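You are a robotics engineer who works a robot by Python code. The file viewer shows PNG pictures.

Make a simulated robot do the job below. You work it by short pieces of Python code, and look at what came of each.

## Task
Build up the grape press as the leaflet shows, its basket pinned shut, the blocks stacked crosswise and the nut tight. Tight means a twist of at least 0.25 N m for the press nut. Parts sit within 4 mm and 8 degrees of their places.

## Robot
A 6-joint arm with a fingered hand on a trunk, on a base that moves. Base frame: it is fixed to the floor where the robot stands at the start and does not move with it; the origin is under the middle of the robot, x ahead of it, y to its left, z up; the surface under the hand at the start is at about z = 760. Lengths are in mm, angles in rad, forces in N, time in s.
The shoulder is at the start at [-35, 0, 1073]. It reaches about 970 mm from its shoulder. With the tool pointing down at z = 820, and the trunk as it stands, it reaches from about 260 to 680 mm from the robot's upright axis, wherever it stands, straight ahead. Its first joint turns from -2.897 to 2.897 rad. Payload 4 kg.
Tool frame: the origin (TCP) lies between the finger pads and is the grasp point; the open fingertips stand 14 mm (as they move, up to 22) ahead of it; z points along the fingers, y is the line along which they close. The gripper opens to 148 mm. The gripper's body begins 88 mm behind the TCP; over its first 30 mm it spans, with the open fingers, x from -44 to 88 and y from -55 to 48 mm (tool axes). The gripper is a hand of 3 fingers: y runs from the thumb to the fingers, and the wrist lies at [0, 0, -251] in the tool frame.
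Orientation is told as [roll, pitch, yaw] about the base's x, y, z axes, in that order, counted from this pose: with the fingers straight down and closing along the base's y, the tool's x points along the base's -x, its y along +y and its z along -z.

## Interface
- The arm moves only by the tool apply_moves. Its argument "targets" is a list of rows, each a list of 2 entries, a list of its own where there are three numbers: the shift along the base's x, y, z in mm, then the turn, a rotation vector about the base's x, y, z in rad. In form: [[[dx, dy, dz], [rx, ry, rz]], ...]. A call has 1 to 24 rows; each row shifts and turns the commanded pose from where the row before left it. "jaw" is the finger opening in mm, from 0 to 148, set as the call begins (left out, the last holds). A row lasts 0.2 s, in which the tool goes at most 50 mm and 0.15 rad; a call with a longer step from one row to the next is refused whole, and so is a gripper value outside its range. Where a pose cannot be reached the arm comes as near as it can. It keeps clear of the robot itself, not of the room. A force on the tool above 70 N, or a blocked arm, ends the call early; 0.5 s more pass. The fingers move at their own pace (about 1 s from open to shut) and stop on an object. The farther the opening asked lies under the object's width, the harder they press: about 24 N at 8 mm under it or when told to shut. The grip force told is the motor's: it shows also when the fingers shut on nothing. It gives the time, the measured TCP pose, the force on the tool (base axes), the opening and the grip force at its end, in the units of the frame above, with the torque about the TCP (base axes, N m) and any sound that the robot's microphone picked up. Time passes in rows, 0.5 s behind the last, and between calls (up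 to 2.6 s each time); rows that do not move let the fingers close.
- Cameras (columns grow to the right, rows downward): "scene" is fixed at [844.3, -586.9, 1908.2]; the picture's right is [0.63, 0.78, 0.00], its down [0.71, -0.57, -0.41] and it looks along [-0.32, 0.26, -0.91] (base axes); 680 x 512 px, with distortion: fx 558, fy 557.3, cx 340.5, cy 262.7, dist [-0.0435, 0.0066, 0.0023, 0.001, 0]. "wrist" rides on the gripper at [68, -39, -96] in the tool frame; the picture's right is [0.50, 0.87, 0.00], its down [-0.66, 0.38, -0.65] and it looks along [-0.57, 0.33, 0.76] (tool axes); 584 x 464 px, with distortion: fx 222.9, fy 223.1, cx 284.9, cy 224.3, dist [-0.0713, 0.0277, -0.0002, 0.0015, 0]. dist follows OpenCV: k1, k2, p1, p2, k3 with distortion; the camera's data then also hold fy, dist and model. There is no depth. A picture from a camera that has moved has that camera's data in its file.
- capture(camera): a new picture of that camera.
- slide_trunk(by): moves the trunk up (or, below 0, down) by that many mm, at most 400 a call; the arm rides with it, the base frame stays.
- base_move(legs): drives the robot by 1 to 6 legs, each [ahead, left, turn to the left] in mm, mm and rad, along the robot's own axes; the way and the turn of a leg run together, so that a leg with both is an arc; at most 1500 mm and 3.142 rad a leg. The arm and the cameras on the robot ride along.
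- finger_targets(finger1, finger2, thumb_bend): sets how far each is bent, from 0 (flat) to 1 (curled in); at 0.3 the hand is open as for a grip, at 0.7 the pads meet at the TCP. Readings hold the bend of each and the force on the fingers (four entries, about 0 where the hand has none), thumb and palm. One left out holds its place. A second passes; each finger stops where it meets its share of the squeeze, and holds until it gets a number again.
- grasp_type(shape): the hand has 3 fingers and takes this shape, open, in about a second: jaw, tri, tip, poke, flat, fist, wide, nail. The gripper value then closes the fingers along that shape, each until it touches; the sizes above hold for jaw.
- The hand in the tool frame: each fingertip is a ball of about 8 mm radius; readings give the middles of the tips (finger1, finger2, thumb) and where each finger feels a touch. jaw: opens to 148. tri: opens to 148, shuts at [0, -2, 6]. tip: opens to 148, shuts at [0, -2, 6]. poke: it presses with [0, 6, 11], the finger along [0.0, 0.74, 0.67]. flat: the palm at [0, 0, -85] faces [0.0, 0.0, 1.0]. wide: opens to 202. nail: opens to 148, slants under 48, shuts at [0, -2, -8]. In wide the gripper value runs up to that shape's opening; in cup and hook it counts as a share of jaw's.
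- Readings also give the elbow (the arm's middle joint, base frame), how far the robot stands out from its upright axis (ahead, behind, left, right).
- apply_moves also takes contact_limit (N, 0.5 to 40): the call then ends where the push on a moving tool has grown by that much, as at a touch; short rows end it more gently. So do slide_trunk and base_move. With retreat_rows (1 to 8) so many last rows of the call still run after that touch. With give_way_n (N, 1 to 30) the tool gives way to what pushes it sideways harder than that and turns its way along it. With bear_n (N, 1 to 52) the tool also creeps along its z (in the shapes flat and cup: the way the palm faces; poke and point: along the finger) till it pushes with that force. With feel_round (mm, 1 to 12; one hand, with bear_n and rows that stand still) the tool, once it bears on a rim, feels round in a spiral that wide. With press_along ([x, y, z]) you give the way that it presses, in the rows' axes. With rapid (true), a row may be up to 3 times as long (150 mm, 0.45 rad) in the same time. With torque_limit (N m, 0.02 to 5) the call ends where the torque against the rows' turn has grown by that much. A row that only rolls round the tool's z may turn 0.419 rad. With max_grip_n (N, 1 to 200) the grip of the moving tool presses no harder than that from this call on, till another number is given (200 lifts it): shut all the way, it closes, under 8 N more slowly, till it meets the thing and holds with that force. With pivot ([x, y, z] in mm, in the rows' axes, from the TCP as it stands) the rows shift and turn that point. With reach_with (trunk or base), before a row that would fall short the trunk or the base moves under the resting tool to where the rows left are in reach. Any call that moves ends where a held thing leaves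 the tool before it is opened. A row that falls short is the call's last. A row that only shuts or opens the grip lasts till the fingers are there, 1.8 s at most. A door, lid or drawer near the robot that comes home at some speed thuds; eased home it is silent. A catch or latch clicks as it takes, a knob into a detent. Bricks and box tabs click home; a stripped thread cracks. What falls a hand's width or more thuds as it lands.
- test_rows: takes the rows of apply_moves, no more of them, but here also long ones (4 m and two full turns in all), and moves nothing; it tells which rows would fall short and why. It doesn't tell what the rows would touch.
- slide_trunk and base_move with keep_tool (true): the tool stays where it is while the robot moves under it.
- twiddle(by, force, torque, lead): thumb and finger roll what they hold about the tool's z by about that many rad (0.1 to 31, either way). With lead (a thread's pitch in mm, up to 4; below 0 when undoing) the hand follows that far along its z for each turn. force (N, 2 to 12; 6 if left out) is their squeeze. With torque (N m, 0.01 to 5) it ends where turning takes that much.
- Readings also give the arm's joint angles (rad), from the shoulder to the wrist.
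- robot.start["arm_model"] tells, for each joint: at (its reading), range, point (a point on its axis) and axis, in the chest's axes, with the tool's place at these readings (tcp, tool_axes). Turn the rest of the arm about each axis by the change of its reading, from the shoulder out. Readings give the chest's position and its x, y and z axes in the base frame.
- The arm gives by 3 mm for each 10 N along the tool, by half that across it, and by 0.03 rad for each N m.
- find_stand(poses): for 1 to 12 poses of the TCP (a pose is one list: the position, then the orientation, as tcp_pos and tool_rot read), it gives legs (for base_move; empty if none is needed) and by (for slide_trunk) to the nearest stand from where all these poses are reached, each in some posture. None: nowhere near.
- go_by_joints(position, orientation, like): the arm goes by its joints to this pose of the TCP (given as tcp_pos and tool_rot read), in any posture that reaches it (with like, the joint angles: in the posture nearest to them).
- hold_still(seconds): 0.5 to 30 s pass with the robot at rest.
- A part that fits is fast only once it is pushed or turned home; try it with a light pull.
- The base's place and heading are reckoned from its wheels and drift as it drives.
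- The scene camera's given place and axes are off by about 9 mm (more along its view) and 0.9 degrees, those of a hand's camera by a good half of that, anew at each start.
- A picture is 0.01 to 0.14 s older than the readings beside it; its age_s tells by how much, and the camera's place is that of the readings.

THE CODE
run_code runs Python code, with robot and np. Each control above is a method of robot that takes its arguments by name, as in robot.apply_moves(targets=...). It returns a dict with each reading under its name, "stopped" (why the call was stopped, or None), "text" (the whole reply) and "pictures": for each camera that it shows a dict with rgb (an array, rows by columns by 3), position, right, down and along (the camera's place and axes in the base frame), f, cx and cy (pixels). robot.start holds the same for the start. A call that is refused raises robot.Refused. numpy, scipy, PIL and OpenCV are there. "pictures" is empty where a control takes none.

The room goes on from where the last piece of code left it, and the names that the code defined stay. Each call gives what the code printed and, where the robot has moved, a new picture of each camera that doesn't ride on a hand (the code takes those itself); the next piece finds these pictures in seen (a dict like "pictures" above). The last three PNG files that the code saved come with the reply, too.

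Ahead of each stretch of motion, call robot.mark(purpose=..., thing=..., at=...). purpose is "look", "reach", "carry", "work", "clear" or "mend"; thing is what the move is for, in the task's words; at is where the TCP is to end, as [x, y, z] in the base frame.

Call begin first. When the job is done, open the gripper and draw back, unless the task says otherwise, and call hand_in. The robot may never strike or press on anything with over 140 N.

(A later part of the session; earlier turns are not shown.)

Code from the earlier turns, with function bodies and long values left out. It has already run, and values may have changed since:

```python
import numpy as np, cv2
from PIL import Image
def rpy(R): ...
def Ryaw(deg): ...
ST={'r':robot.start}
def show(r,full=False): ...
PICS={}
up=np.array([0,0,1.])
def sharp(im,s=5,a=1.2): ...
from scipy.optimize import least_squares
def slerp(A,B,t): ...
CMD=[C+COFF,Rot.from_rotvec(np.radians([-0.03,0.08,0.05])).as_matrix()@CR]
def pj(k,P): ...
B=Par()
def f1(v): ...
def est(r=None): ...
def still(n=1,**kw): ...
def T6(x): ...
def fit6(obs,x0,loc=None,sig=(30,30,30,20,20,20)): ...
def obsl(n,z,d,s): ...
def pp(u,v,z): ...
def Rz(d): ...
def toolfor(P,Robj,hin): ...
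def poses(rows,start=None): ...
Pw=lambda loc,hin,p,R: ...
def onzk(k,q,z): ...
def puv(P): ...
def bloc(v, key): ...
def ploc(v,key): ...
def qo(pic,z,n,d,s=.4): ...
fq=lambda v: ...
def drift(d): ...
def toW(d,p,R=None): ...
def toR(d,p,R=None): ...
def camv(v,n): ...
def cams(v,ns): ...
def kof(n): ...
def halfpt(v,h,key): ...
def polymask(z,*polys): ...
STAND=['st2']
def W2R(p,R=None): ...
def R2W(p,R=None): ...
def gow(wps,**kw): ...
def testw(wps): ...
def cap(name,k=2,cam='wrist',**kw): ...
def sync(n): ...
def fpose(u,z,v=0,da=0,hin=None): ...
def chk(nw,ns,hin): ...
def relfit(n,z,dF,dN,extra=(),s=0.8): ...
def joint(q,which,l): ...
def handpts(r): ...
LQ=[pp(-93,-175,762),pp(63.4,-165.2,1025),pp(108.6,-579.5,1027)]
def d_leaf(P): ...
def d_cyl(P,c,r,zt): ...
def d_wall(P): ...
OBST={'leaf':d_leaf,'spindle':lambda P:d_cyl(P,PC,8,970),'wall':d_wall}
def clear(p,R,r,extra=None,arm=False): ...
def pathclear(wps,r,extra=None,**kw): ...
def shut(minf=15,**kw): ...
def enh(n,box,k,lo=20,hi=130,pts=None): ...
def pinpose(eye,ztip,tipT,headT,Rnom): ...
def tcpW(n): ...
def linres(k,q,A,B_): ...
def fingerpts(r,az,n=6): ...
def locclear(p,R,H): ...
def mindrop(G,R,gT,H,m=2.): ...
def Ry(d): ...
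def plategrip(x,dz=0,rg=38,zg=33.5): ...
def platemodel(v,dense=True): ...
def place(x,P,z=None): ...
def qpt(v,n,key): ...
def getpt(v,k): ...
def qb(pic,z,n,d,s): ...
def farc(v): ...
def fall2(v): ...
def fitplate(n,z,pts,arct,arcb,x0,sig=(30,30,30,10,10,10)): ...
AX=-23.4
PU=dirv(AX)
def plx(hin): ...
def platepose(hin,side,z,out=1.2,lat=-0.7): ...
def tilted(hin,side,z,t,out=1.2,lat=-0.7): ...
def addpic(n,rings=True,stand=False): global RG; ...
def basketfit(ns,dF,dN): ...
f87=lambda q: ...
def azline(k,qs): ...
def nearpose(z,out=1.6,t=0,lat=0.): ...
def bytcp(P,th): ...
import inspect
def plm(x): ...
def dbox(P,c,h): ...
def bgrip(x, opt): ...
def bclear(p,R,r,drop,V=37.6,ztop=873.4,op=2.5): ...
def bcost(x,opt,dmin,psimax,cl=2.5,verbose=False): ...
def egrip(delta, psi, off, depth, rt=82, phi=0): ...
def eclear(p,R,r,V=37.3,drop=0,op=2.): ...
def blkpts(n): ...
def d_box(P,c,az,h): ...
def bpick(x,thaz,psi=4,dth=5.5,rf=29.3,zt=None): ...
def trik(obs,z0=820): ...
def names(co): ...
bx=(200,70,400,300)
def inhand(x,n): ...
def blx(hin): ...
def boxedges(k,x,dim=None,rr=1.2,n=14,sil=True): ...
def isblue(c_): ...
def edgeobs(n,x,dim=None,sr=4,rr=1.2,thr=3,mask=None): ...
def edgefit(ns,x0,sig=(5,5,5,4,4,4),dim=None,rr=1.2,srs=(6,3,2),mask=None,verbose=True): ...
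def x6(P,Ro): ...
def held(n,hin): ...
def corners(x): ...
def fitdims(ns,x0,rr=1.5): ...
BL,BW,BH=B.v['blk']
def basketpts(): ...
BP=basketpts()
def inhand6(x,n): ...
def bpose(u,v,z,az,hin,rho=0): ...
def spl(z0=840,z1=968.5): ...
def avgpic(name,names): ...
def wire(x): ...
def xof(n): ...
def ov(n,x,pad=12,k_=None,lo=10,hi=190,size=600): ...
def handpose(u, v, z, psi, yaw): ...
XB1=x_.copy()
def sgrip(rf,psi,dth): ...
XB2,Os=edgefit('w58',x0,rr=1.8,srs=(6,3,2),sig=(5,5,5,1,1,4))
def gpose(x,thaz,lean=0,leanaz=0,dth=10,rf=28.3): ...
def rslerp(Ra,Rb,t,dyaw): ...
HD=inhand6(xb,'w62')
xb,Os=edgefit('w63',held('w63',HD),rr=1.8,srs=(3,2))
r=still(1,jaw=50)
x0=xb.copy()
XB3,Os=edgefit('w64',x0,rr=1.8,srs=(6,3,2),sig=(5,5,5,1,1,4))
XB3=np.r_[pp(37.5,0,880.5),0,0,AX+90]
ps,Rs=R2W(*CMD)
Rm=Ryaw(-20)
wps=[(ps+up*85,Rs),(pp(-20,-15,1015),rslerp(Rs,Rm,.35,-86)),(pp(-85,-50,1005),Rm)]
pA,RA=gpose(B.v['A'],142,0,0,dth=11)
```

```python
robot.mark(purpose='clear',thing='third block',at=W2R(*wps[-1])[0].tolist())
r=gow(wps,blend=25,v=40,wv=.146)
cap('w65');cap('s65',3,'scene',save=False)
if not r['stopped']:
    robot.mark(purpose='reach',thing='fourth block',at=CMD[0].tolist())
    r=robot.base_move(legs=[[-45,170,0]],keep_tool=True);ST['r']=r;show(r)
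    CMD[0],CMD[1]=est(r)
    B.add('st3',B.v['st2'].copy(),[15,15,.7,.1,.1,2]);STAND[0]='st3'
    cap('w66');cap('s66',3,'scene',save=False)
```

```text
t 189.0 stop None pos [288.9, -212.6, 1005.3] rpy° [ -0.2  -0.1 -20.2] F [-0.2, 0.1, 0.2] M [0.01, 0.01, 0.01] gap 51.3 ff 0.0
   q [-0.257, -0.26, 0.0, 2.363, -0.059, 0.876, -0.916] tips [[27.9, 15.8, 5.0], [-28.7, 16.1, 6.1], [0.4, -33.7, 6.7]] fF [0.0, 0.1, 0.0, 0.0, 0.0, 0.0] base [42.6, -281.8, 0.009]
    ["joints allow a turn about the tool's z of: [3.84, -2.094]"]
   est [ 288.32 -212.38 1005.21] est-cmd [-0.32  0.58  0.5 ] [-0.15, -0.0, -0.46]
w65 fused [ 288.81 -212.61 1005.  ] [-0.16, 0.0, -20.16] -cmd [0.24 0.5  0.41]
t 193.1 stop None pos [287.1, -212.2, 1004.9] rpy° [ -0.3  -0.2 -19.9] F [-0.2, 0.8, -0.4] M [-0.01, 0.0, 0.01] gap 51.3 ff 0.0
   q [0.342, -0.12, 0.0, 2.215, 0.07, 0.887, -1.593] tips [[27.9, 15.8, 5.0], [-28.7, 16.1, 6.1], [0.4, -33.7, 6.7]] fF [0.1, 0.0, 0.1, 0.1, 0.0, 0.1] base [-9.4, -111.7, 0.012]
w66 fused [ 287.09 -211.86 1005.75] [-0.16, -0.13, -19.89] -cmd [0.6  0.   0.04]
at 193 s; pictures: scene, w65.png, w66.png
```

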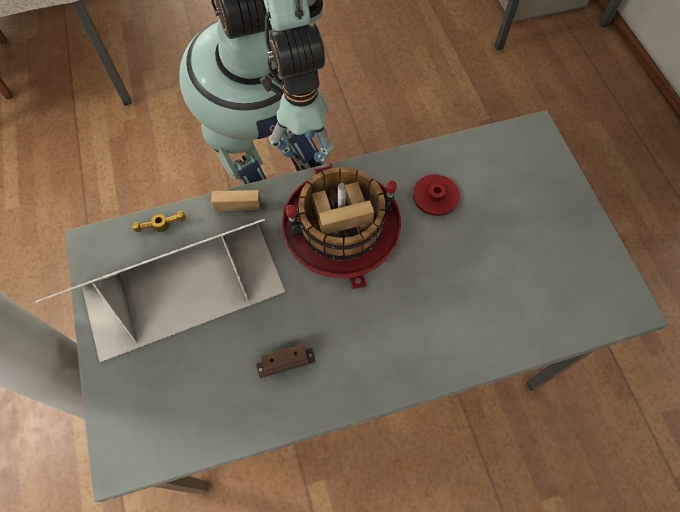

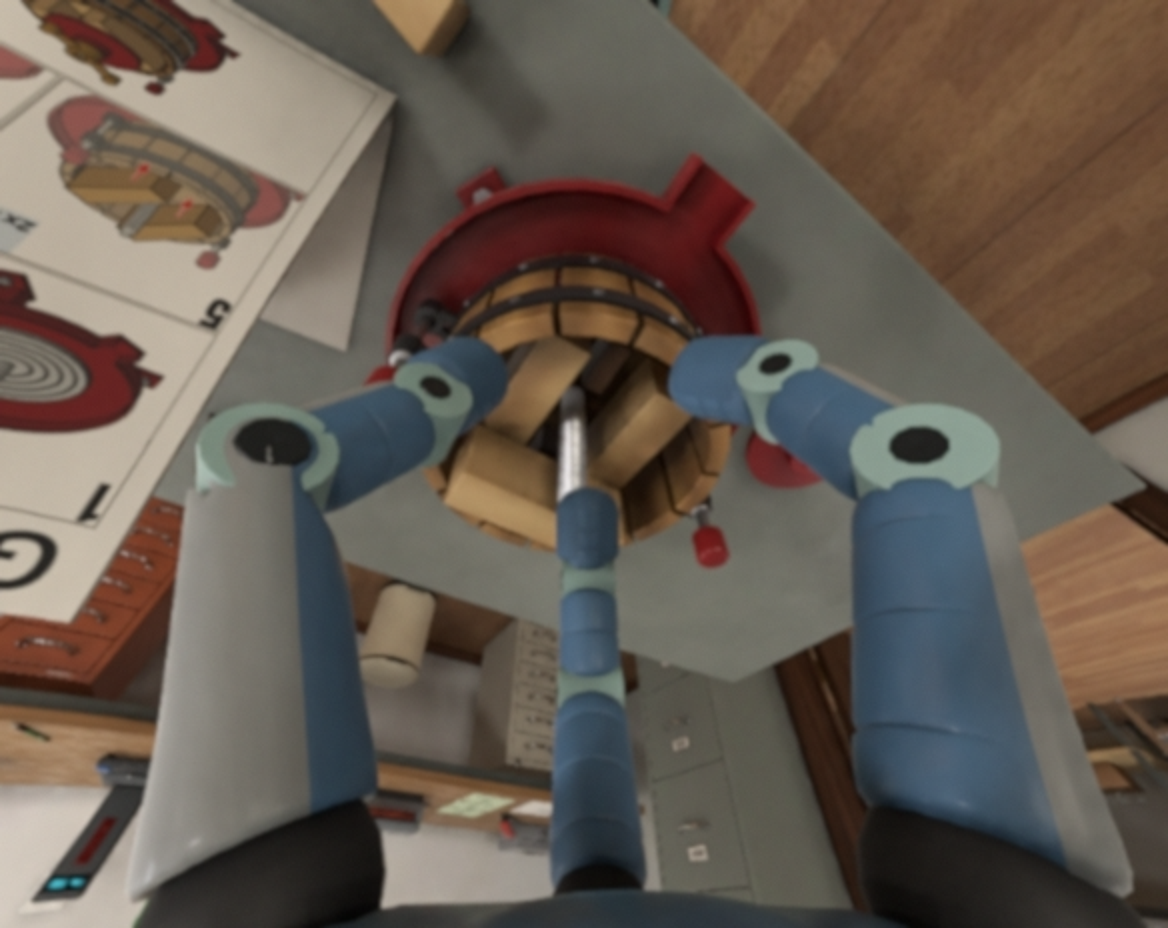

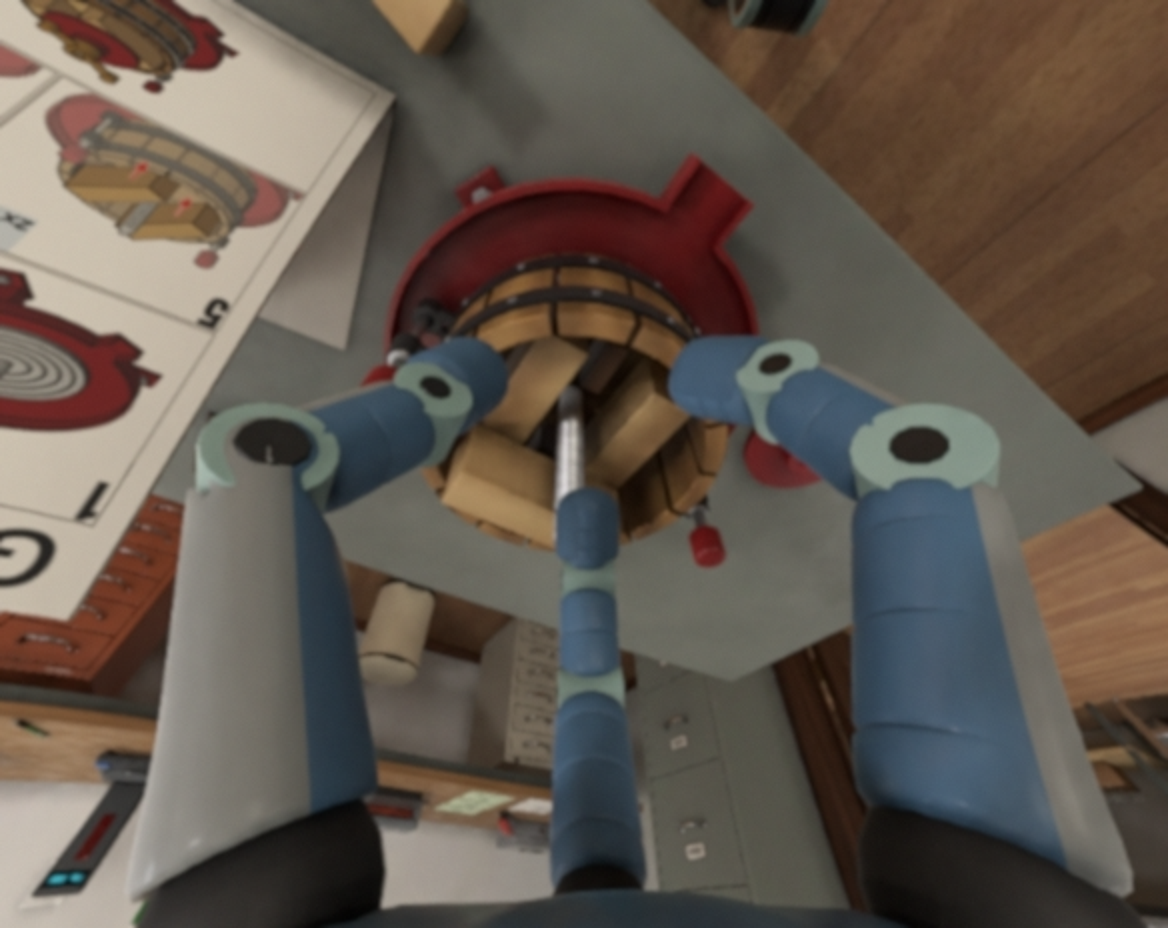

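```python
g1=cv2.cvtColor(PICS['w65']['rgb'],cv2.COLOR_RGB2GRAY);g2=cv2.cvtColor(PICS['w66']['rgb'],cv2.COLOR_RGB2GRAY)
def pm(*polys):
    m=np.zeros((464,584),np.uint8)
    for p_ in polys: cv2.fillPoly(m,[(np.array(p_)/2).astype(np.int32)],255)
    return m
k1=kof('w65');PP=[];QQ=[]
nl=np.cross(LQ[2]-LQ[1],LQ[0]-LQ[1]);nl/=np.linalg.norm(nl)
for m_,zz in [(pm([(15,15),(200,15),(400,90),(230,380),(160,420),(70,630),(15,630)]),'leaf'),(pm([(440,140),(780,140),(780,250),(440,230)]),815),(pm([(480,250),(690,250),(660,330),(520,330)]),885),(pm([(680,490),(740,490),(740,580),(680,580)]),915),(pm([(380,15),(480,15),(480,70),(380,70)]),800),(pm([(380,570),(540,570),(540,830),(380,830)],[(650,690),(800,690),(800,880),(650,880)]),'far')]:
    c1=cv2.goodFeaturesToTrack(g1,25,0.05,6,mask=m_);c2,st_,er=cv2.calcOpticalFlowPyrLK(g1,g2,c1,None,winSize=(13,13),maxLevel=1)
    for a_,b_,s_ in zip(c1[:,0],c2[:,0],st_[:,0]):
        if not s_: continue
        d_=np.ravel(onzk(k1,a_.astype(float),700))-k1['position'];d_*=np.sign(d_@k1['along']);d_/=np.linalg.norm(d_)
        t_=(LQ[1]-k1['position'])@nl/(d_@nl) if zz=='leaf' else (3000 if zz=='far' else (zz-k1['position'][2])/d_[2])
        PP.append(k1['position']+t_*d_);QQ.append(b_)
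PP=np.array(PP);QQ=np.array(QQ,float);print(len(PP))
def f_(x): return np.r_[((pj(camv(dict(B.v,st3=x),'w66'),PP)-QQ)/.3).ravel(),(x-B.v['st2'])/[15,15,.7,.15,.15,2]]
s=least_squares(f_,B.v['st2'].copy(),loss='soft_l1');print(s.x,np.median(np.abs(s.fun)),B.v['st2'])
B.v['st3']=s.x
print(R2W(*CMD)[0],tcpW('w66')[0],tcpW('w65')[0])
for n_ in('w65','w66'): edgefit(n_,XB3,rr=1.8,srs=(2,2),sig=(5,5,2,.3,.3,3),mask=lambda u:272<u[0]<315)
edgefit('s66',XB3,rr=1.8,srs=(2,2),sig=(5,5,.5,.1,.1,3));
Image.fromarray(enh('w66',(200,130,380,300),6,10,190,pts=pj(kof('w66'),np.vstack([BP,corners(XB3),corners(XB1),corners(XB2)])))).save('a.png')
```

```text
95
[ 0.92 -1.35  0.04  0.01 -0.09 -0.4 ] 0.7132929326609865 [-0.13 -1.24  0.28  0.04 -0.01 -0.29]
[ 287.85 -211.75 1005.46] [ 288.26 -211.75 1005.49] [ 289.   -212.88 1005.29]
['w65'] n [36] uvz [ 34.14  -1.61 884.03] ang [0.   0.19] az-AX 89.96 med 0.49 sd [1.43 0.38 1.23 0.3  0.36 0.72]
['w66'] n [38] uvz [ 33.24  -1.77 884.84] ang [0.01 0.13] az-AX 89.94 med 0.52 sd [1.27 0.36 1.13 0.3  0.32 0.64]
['s66'] n [66] uvz [ 37.41  -1.06 880.66] ang [-0.06  0.01] az-AX 89.68 med 0.75 sd [0.31 0.33 0.53 0.12 0.1  0.4 ]
at 193 s; pictures: a.png
```

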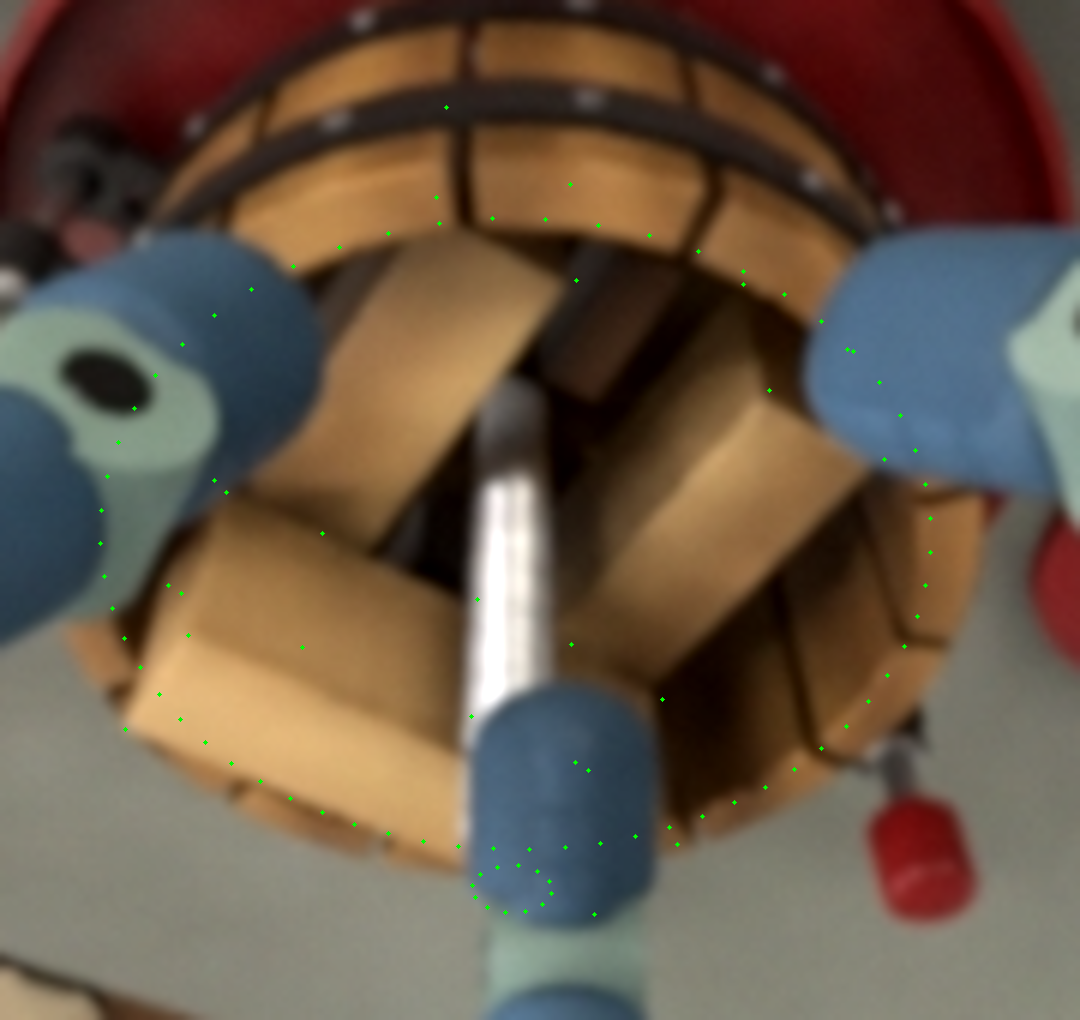

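```python
print(list(PICS.keys()));import os;print(sorted(os.listdir('.')))
print(LQ)
for n_ in PICS:
    if n_[0]=='w':
        try:
            k=kof(n_);c_=(LQ[0]+LQ[2])/2;q=pj(k,c_)[0]
            if (c_-k['position'])@k['along']>0 and 50<q[0]<530 and 50<q[1]<420: print(n_,q.round(),round(np.linalg.norm(c_-k['position'])))
        except Exception as e: print(n_,e)
```

```text
['w0', 's0', 'w1', 'w2', 'w3', 'w4', 'w5', 's5', 'w6', 'w7', 'w8', 's8', 'w9', 's9', 'w10', 's10', 'w11', 's11', 'w12', 's12', 'w13', 's13', 'w14', 's14', 'w15', 's15', 'w16', 's16', 'w17', 's17', 'w18', 's18', 'w19', 'w20', 's20', 'w21', 's21', 'w22', 's22', 'w23', 's23', 'w24', 's24', 'w25', 'w26', 's26', 'w27', 's27', 'w28', 'w29', 'w30', 's30', 'w31', 's31', 'w32', 'w33', 's33', 'w34', 's34', 'w35', 'w36', 's36', 'w37', 's37', 'w38', 's38', 'w39', 's39', 'w40', 'w41', 'w42', 's42', 'w43', 's43', 'w44', 'w45', 's45', 'w46', 's46', 'w46_0', 's46_0', 'w46_1', 's46_1', 'w46_2', 's46_2', 'w46_3', 's46_3', 'w46a', 's46a', 'w47', 'w48', 'w49', 'w50', 'w51', 'w52', 's52', 'w53', 's53', 'w54', 'w55', 'w56', 's56', 'w57', 's57', 'w58', 's58', 'w59', 's59', 'w60', 'w61', 'w62', 's62', 'w63', 'w64', 's64', 'w65', 's65', 'w66', 's66']
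['.link', '.mark', '.new', '.shown', 'a.png', 'b.png', 'c.png', 'leaf.png', 'now.json', 'pics', 'printed.txt', 's0.png', 'w0.png', 'w1.png', 'w11.png', 'w12.png', 'w17.png', 'w18.png', 'w19.png', 'w2.png', 'w20.png', 'w24.png', 'w27.png', 'w28.png', 'w3.png', 'w30.png', 'w31.png', 'w32.png', 'w33.png', 'w34.png', 'w37.png', 'w38.png', 'w39.png', 'w4.png', 'w40.png', 'w41.png', 'w42.png', 'w43.png', 'w45.png', 'w48.png', 'w49.png', 'w5.png', 'w53.png', 'w56.png', 'w57.png', 'w59.png', 'w6.png', 'w62.png', 'w65.png', 'w66.png', 'w7.png', 'w9.png']
[array([ 232.11, -325.29,  762.  ]), array([ 379.72, -377.9 , 1025.  ]), array([ 258.05, -776.5 , 1027.  ])]
w1 [304. 145.] 267
w2 [324. 190.] 170
w9 [230. 387.] 474
w10 [222. 403.] 469
w11 [228. 362.] 481
w27 [212. 381.] 394
w29 [214. 378.] 395
w30 [511. 310.] 446
w33 [486. 278.] 449
at 193 s; pictures: none, as the robot has not moved
```

View leaf.png

```text
The path leaf.png is not an absolute path, it should start with `/`. Maybe you meant /leaf.png?
```

```python
import os;print(os.getcwd())
def rect(n,k_=3.6):
    e1=LQ[2]-LQ[1];L1=np.linalg.norm(e1);e1=e1/L1;e2=LQ[0]-LQ[1];e2=e2-e1*(e2@e1);L2=np.linalg.norm(e2);e2/=L2
    a_,b_=np.meshgrid(np.arange(0,L1,1/k_),np.arange(0,L2,1/k_));P=LQ[1]+a_.reshape(-1,1)*e1+b_.reshape(-1,1)*e2
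    q=pj(kof(n),P).reshape(*a_.shape,2).astype(np.float32);return sharp(cv2.remap(PICS[n]['rgb'],q[...,0],q[...,1],cv2.INTER_CUBIC),4,1.0)
Image.fromarray(rect('w2')).save('a.png')
```

```text
/workdir/runs/start0
at 193 s; pictures: a.png
```

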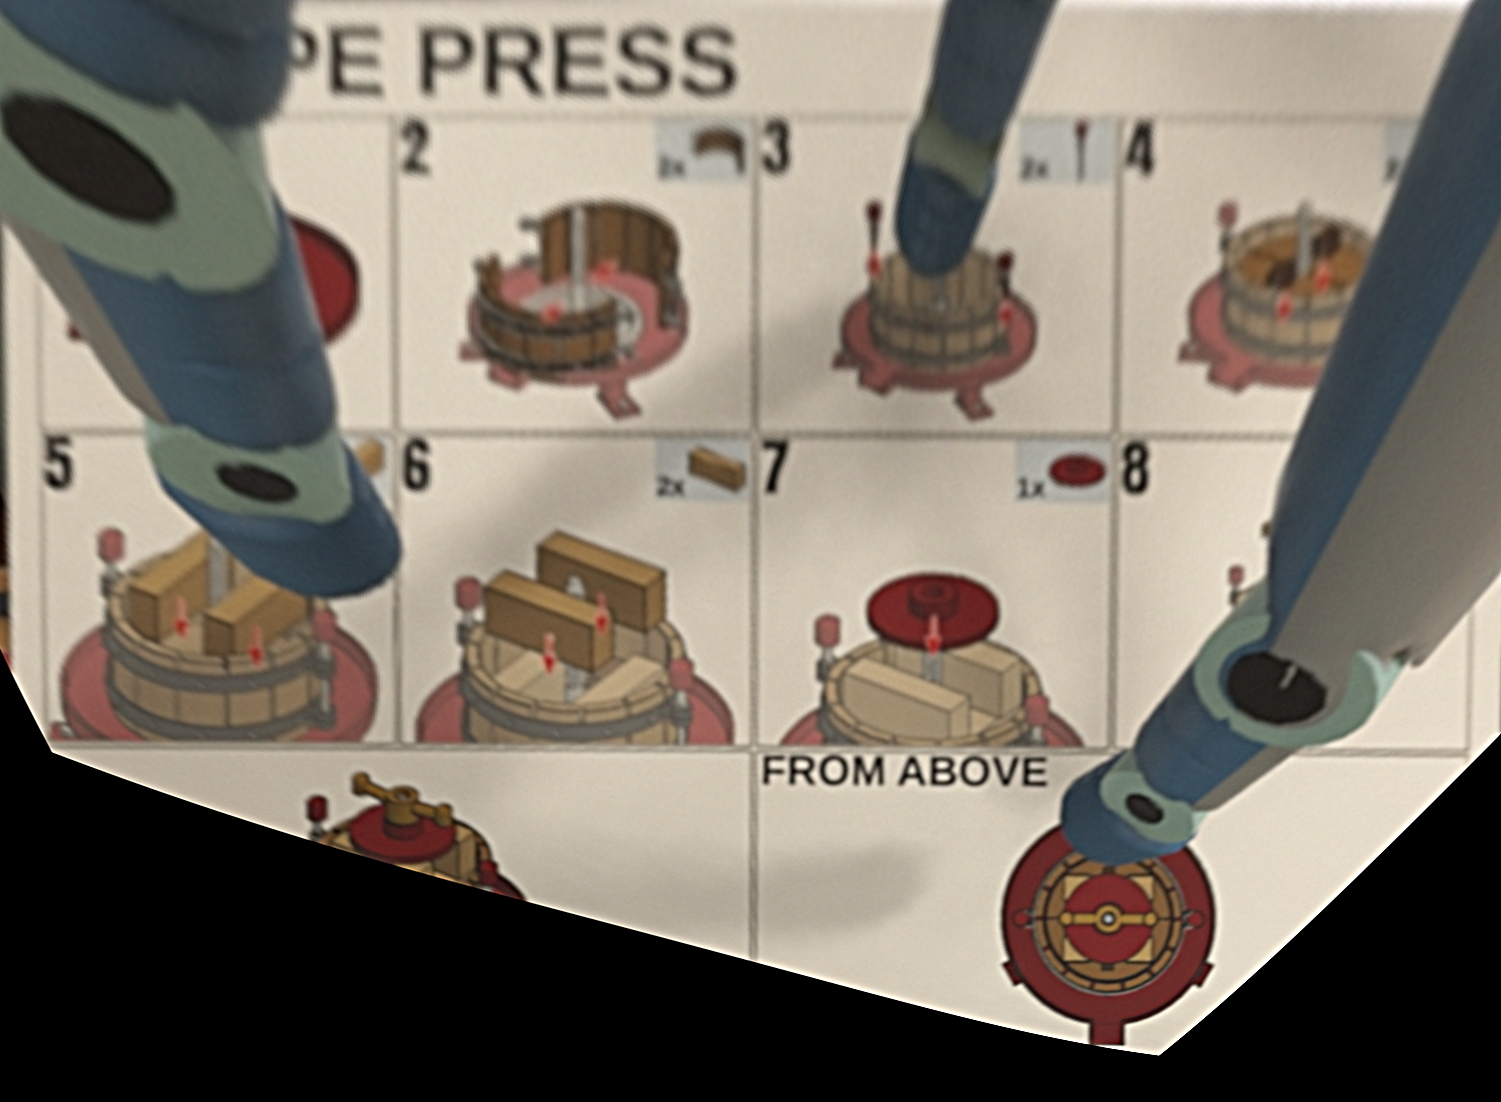

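```python
pA,RA=gpose(B.v['A'],142,0,0,dth=11)
sync('w66');ps,Rs=R2W(*CMD);dy=np.degrees(rpy(RA))[2]+20
wps=[(pp(-135,-170,935),rslerp(Rs,RA,.7,dy)),(pA+up*55,RA)]
pathclear(wps,44,blend=40,v=40,wv=.146);print(clear(pA,RA,44));print(testw(wps+[(pA,RA)]))
```

```text
15 rows, clearances {'leaf': 45.4, 'spindle': 48.86, 'wall': 67.52, 'pins': 60.13, 'pillar': 420.54, 'rack': 337.67, 'l1': 97.01, 'l2': 91.4, 'arm': 161.78, 'q4': 2.23, 'q7': 1.43}
{'leaf': 17.26228705726579, 'spindle': 178.78403810949735, 'wall': 95.41500354158244, 'pins': 93.55966510805949, 'pillar': 420.5352632646157, 'rack': 329.18536996130706, 'l1': 118.75118734958849, 'l2': 158.92063107851106}
every row is in reach
fingertips at the last pose, as now bent (base frame): [[205.0, -336.0, 793.0], [171.0, -380.0, 792.0], [150.0, -328.0, 792.0]]
None
at 193 s; pictures: scene
```

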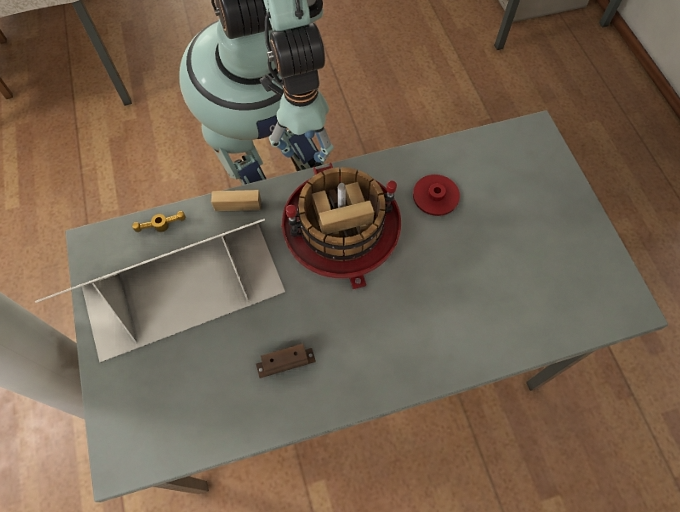

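```python
robot.mark(purpose='reach',thing='fourth block',at=W2R(pA,RA)[0].tolist())
r=gow(wps,blend=40,v=40,wv=.146,jaw=66)
cap('w67');cap('s67',3,'scene',save=False)
xa,Os=edgefit('w67',xof('A'),rr=1.8,srs=(8,4,2),sig=(5,5,1.5,.3,.3,4));print(puv(xof('A')[:3]),B.v['A'][2]-AX)
Image.fromarray(ov('w67',xa,size=800)).save('a.png')
```

```text
t 196.6 stop None pos [175.8, -349.9, 853.3] rpy° [  -0.1    0.1 -128. ] F [0.5, 0.1, 0.1] M [0.02, 0.03, -0.02] gap 67.2 ff 0.2
   q [0.86, 0.236, 0.0, 2.426, 0.34, 0.391, -0.496] tips [[36.6, 21.0, 6.7], [-36.2, 20.0, 6.3], [-0.1, -40.7, 5.9]] fF [0.0, 0.0, 0.1, 0.1, 0.0, 0.1] base [-9.3, -111.7, 0.012]
    ["joints allow a turn about the tool's z of: [3.491, -2.443]"]
   est [ 175.1  -349.37  853.37] est-cmd [ 0.31 -2.06  0.5 ] [0.1, -0.01, -0.17]
w67 fused [ 175.46 -349.74  852.92] [-0.06, 0.05, -127.9] -cmd [ 0.67 -2.44  0.05]
['w67'] n [72] uvz [-140.71 -221.85  755.6 ] ang [-0.85  4.4 ] az-AX 73.42 med 0.34 sd [0.14 0.2  0.36 0.24 0.37 0.13]
[-143.22 -215.5   760.72] 75.2484331779006
at 197 s; pictures: scene, w67.png, a.png
```

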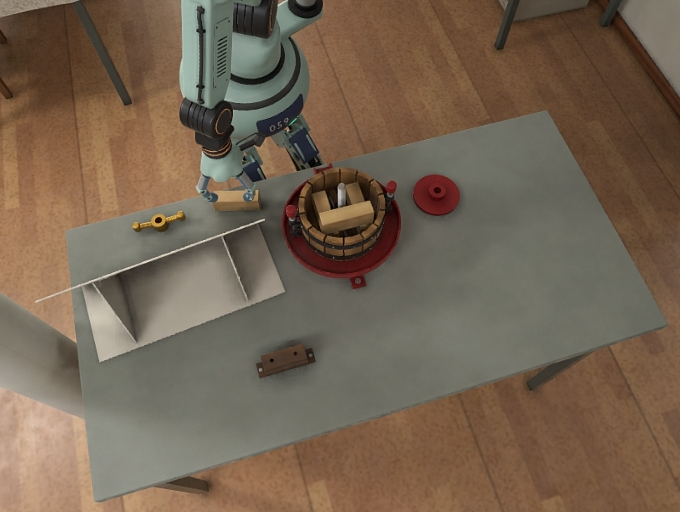

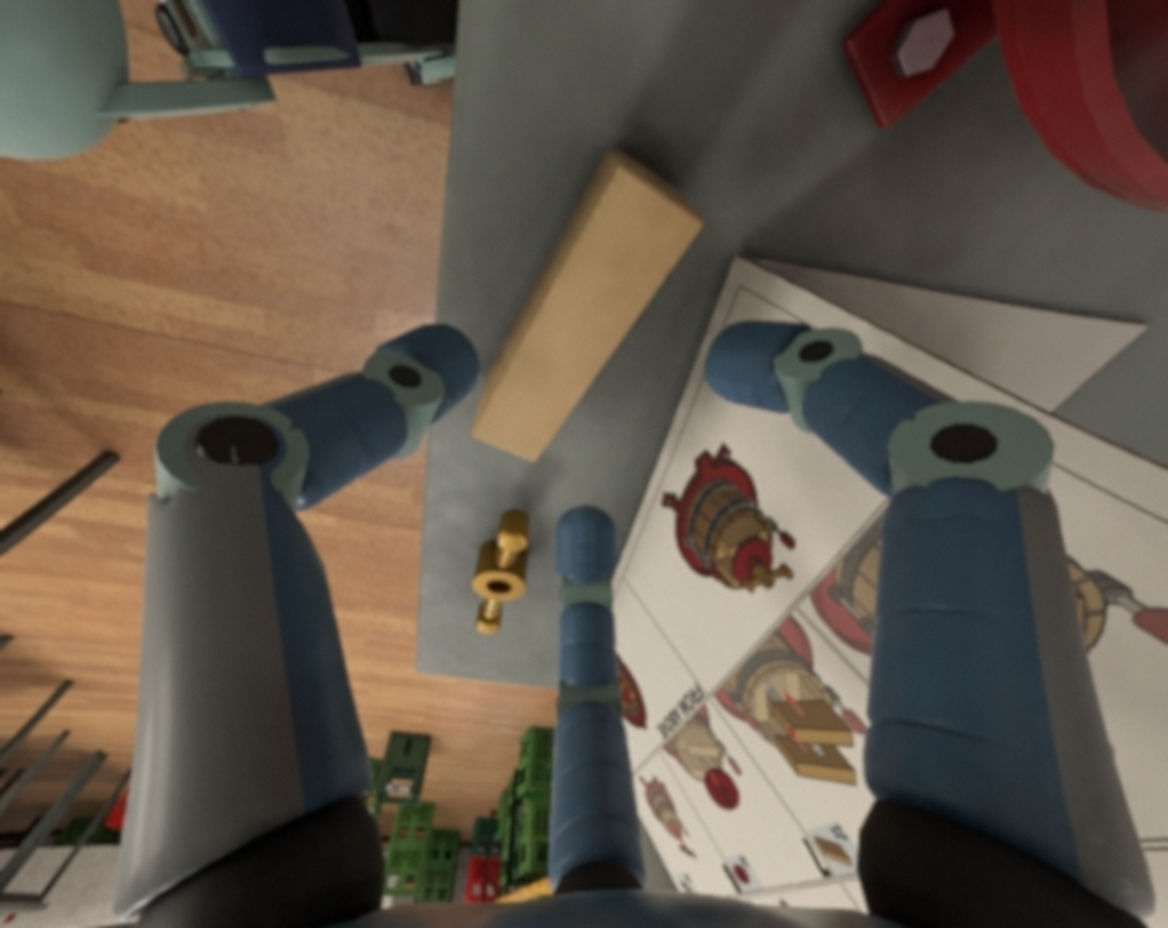

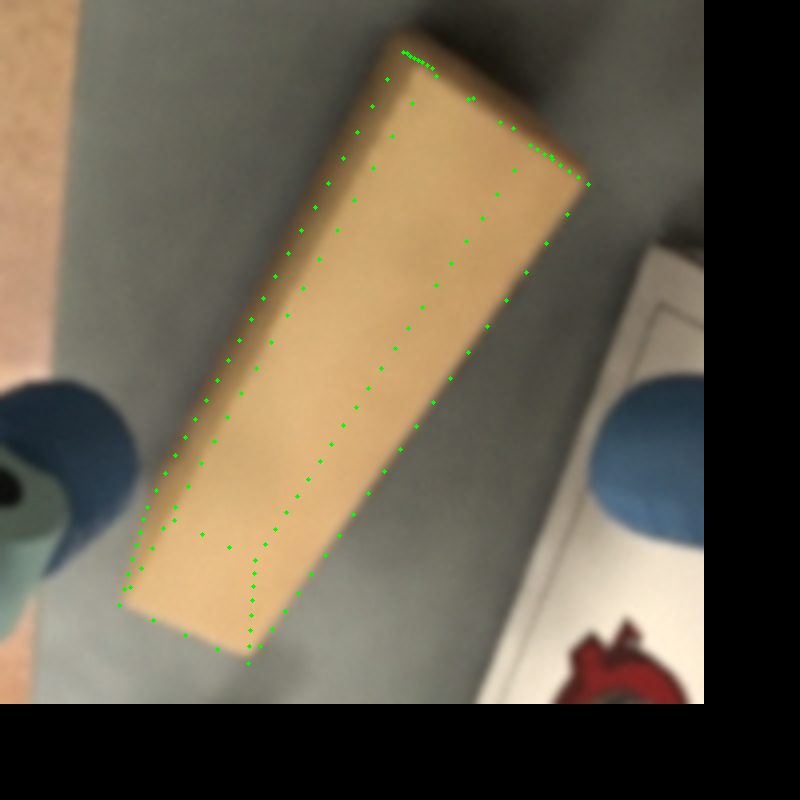

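```python
def edgefit(ns,x0,sig=(5,5,5,4,4,4),dim=None,rr=1.8,srs=(4,3,2),mask=None,verbose=True):
    ns=[ns] if isinstance(ns,str) else ns;x0=np.array(x0,float);x=x0.copy()
    for sr in srs:
        Os=[(kof(n),edgeobs(n,x,dim,sr if n[0]=='w' else min(sr,2.5),rr,mask=mask)) for n in ns]
        def f(y):
            T=T6(y);e=np.concatenate([((pj(k,y[:3]+np.array([o_[0] for o_ in O])@T.T)-np.array([o_[1] for o_ in O]))*np.array([o_[2] for o_ in O])).sum(1)/.5 for k,O in Os if O])
            return np.r_[np.sign(e)*1.5*np.sqrt(np.log1p((e/1.5)**2)),(y-x0)/np.array(sig)]
        s=least_squares(f,x);x=s.x
    if verbose: print(ns,'n',[len(O) for k,O in Os],'uvz',puv(x[:3]).round(2),'ang',x[3:5].round(2),'az-AX',round((x[5]-AX+90)%180-90,2),'med',np.median(np.abs(s.fun[:-6])).round(2))
    return x,Os
xa,Os=edgefit('w67',xof('A'),srs=(3,2),sig=(5,5,.7,.2,.2,4))
Image.fromarray(ov('w67',xa,size=800)).save('a.png')
```

```text
['w67'] n [67] uvz [-141.59 -216.86  760.91] ang [-0.28 -0.07] az-AX 75.12 med 0.49
at 197 s; pictures: a.png
```

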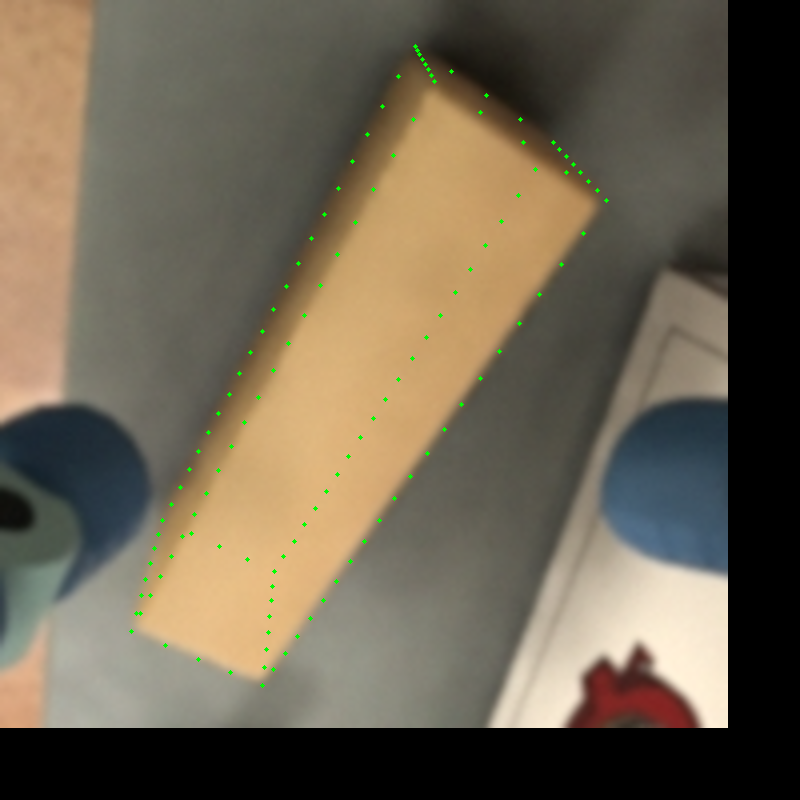

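```python
pA,RA=gpose([xa[0],xa[1],xa[5]],142,0,0,dth=11)
CMD[0]=(CMD[0]+PICS['w67']['fz'][0])/2
r=gow([(pA,RA)],v=18)
cap('w68',save=False);print(tcpW('w68')[0]-pA)
xa2,Os=edgefit('w68',xa,srs=(3,2),sig=(5,5,1,.3,.3,4));hin_=inhand6(xa2,'w68');c_=hin_[0]+hin_[1]@[0,0,BH-11];print(c_)
if np.linalg.norm(c_-[0,-7.2,6])<2.5 and not r['stopped']:
    r=still(3,jaw=36,max_grip_n=9)
    cap('w69');xa2,Os=edgefit('w69',xa2,srs=(3,2),sig=(5,5,2,2,2,4));HA=inhand6(xa2,'w69');print(HA)
```

```text
t 198.0 stop None pos [176.2, -350.1, 798.8] rpy° [  -0.1   -0.1 -127.8] F [0.1, -0.1, 0.9] M [-0.01, -0.01, 0.02] gap 67.2 ff 0.1
   q [0.836, 0.401, 0.0, 2.426, 0.56, 0.236, -0.705] tips [[36.6, 21.0, 6.7], [-36.2, 20.0, 6.3], [-0.1, -40.7, 5.9]] fF [0.0, 0.1, 0.0, 0.0, 0.1, 0.0] base [-9.3, -111.7, 0.012]
    ["joints allow a turn about the tool's z of: [3.665, -2.269]"]
   est [ 175.92 -349.58  799.05] est-cmd [ 0.24 -0.36  1.17] [0.01, 0.01, 0.1]
w68 fused [ 175.74 -349.01  798.32] [-0.03, -0.01, -127.81] -cmd [0.08 0.3  0.63]
[0.06 0.21 0.44]
['w68'] n [72] uvz [-142.82 -216.22  761.56] ang [ 0.09 -0.38] az-AX 75.15 med 0.35
[-0.09 -8.33  5.6 ]
t 199.5 stop None pos [176.1, -350.4, 799.0] rpy° [  -0.1    0.  -127.9] F [-0.3, -0.9, 1.4] M [-0.03, 0.02, -0.03] gap 39.5 ff 9.3
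   q [0.838, 0.4, 0.0, 2.426, 0.56, 0.237, -0.703] tips [[17.9, 13.0, 3.4], [-17.6, 13.4, 3.9], [0.0, -28.5, 5.9]] fF [4.7, 4.9, 0.0, 0.1, 9.2, 0.0] base [-9.3, -111.7, 0.012]
    ['mean force: [-0.12, 0.06, 0.12]', 'touch: [[18.2, 6.3, 4.3], [-18.0, 7.3, 4.4], [0.3, -23.3, 5.7]]', "joints allow a turn about the tool's z of: [3.665, -2.269]"]
   est [ 175.55 -350.07  798.46] est-cmd [-0.13 -0.85  0.59] [0.02, -0.05, -0.07]
w69 fused [ 175.53 -349.29  798.08] [0.0, 0.02, -127.94] -cmd [-0.21 -0.09  0.3 ]
['w69'] n [63] uvz [-142.64 -216.13  761.18] ang [ 0.32 -0.43] az-AX 75.01 med 0.27
(array([ 0.52, -8.27, 36.44]), array([[ 1.  ,  0.  , -0.01],
       [ 0.  , -1.  ,  0.01],
       [-0.01, -0.01, -1.  ]]))
at 200 s; pictures: scene, w69.png
```

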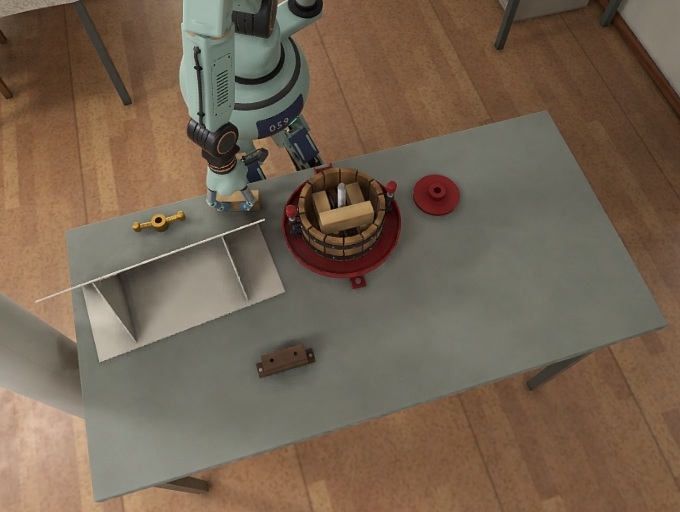

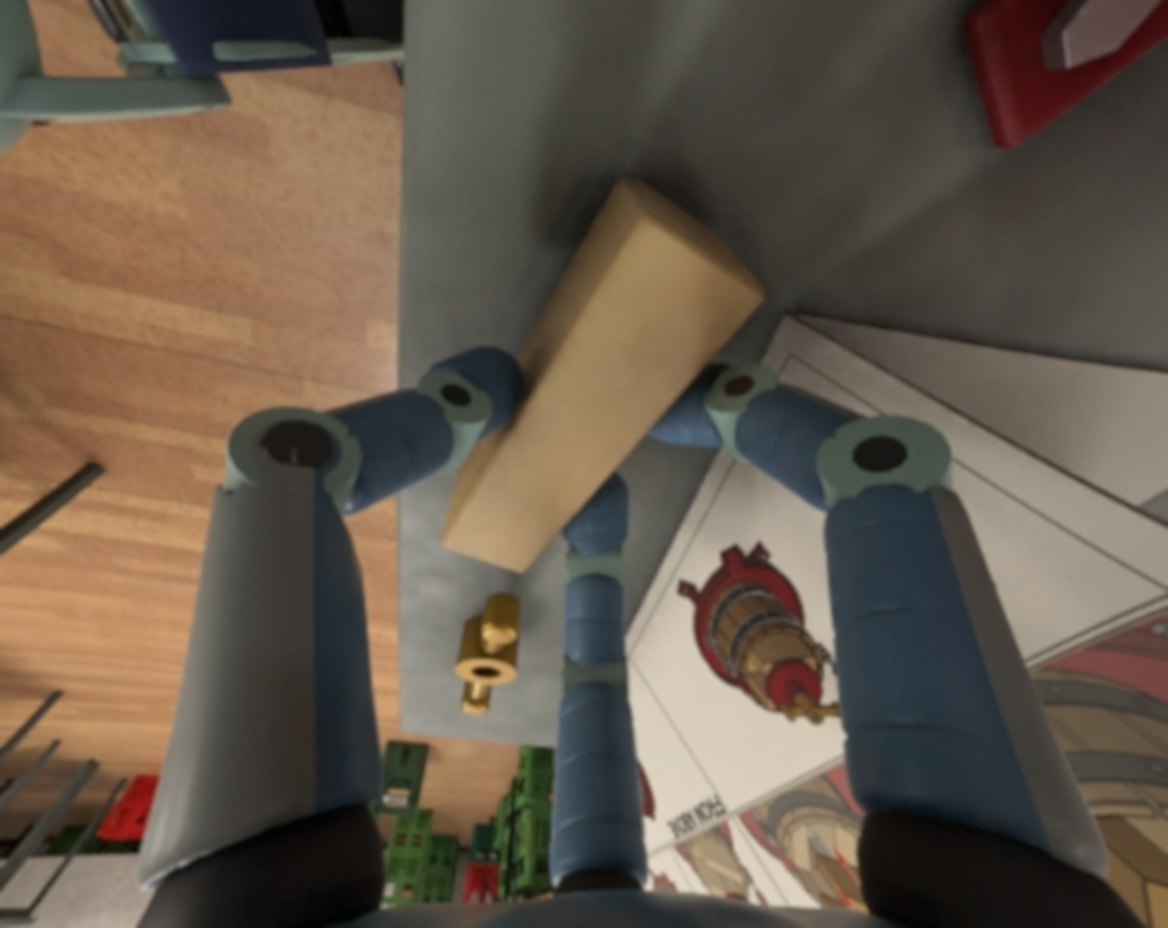

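```python
ps,Rs=R2W(*CMD)
ph,Rh=bpose(-37.6,0,912,AX+90,HA);print(puv(ph),np.degrees(rpy(Rh)))
wps=[(ps+up*110,slerp(Rs,Rh,.2)),(pp(-115,-90,985),slerp(Rs,Rh,.8)),(ph+up*42-PU*14,Rh),(ph,Rh)]
o_=pathclear(wps,[24,24,29],blx(HA),blend=35,v=38)
if min(o_[k_] for k_ in('spindle','wall','leaf','pins','l2'))>8:
    robot.mark(purpose='carry',thing='fourth block',at=W2R(*bpose(-37.6,0,880.5,AX+90,HA))[0].tolist())
    r=gow(wps,blend=35,v=38)
    cap('w70');cap('s70',3,'scene',save=False)
    print(puv(held('w70',HA)[:3]));xb,Os=edgefit('w70',held('w70',HA),srs=(4,3,2));print(inhand6(xb,'w70'))
    Image.fromarray(enh('w70',(140,10,500,300),4,10,190,pts=pj(kof('w70'),np.vstack([BP,corners(xb),corners(XB1),corners(XB2),corners(XB3)])))).save('a.png')
```

```text
[-29.57  -0.29 948.5 ] [   0.38   -0.35 -113.35]
13 rows, clearances {'leaf': 25.59, 'spindle': 10.97, 'wall': 13.12, 'pins': 46.56, 'pillar': 423.97, 'rack': 302.79, 'l1': 35.02, 'l2': 36.97, 'arm': 137.26, 'q4': 2.1, 'q7': 2.34}
t 202.5 stop None pos [358.7, -189.9, 948.8] rpy° [   0.4   -0.3 -113.2] F [-0.5, -0.1, -1.6] M [0.01, -0.02, 0.05] gap 39.0 ff 8.4
   q [0.215, 0.113, 0.0, 2.1, 0.045, 0.757, 0.173] tips [[17.0, 11.5, 4.0], [-19.6, 11.3, 3.8], [0.5, -29.0, 6.6]] fF [5.0, 5.2, 0.0, 0.0, 10.2, 0.0] base [-9.3, -111.7, 0.012]
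    ['touch: [[18.4, 5.5, 3.6], [-19.2, 5.9, 4.2], [-0.1, -23.4, 6.3]]', "joints allow a turn about the tool's z of: [2.793, -3.142]"]
   est [ 357.54 -189.46  948.05] est-cmd [-0.49 -0.21 -0.6 ] [0.1, -0.15, -0.26]
w70 fused [ 357.51 -189.04  948.49] [0.45, -0.2, -113.2] -cmd [-0.74  0.3  -0.22]
[-38.07   0.15 911.82]
['w70'] n [62] uvz [-38.72   0.22 911.31] ang [-1.03 -0.3 ] az-AX 89.31 med 0.34
(array([ 0.59, -8.93, 36.95]), array([[ 1.  ,  0.01, -0.01],
       [ 0.01, -1.  , -0.01],
       [-0.01,  0.01, -1.  ]]))
at 203 s; pictures: scene, w70.png, a.png
```

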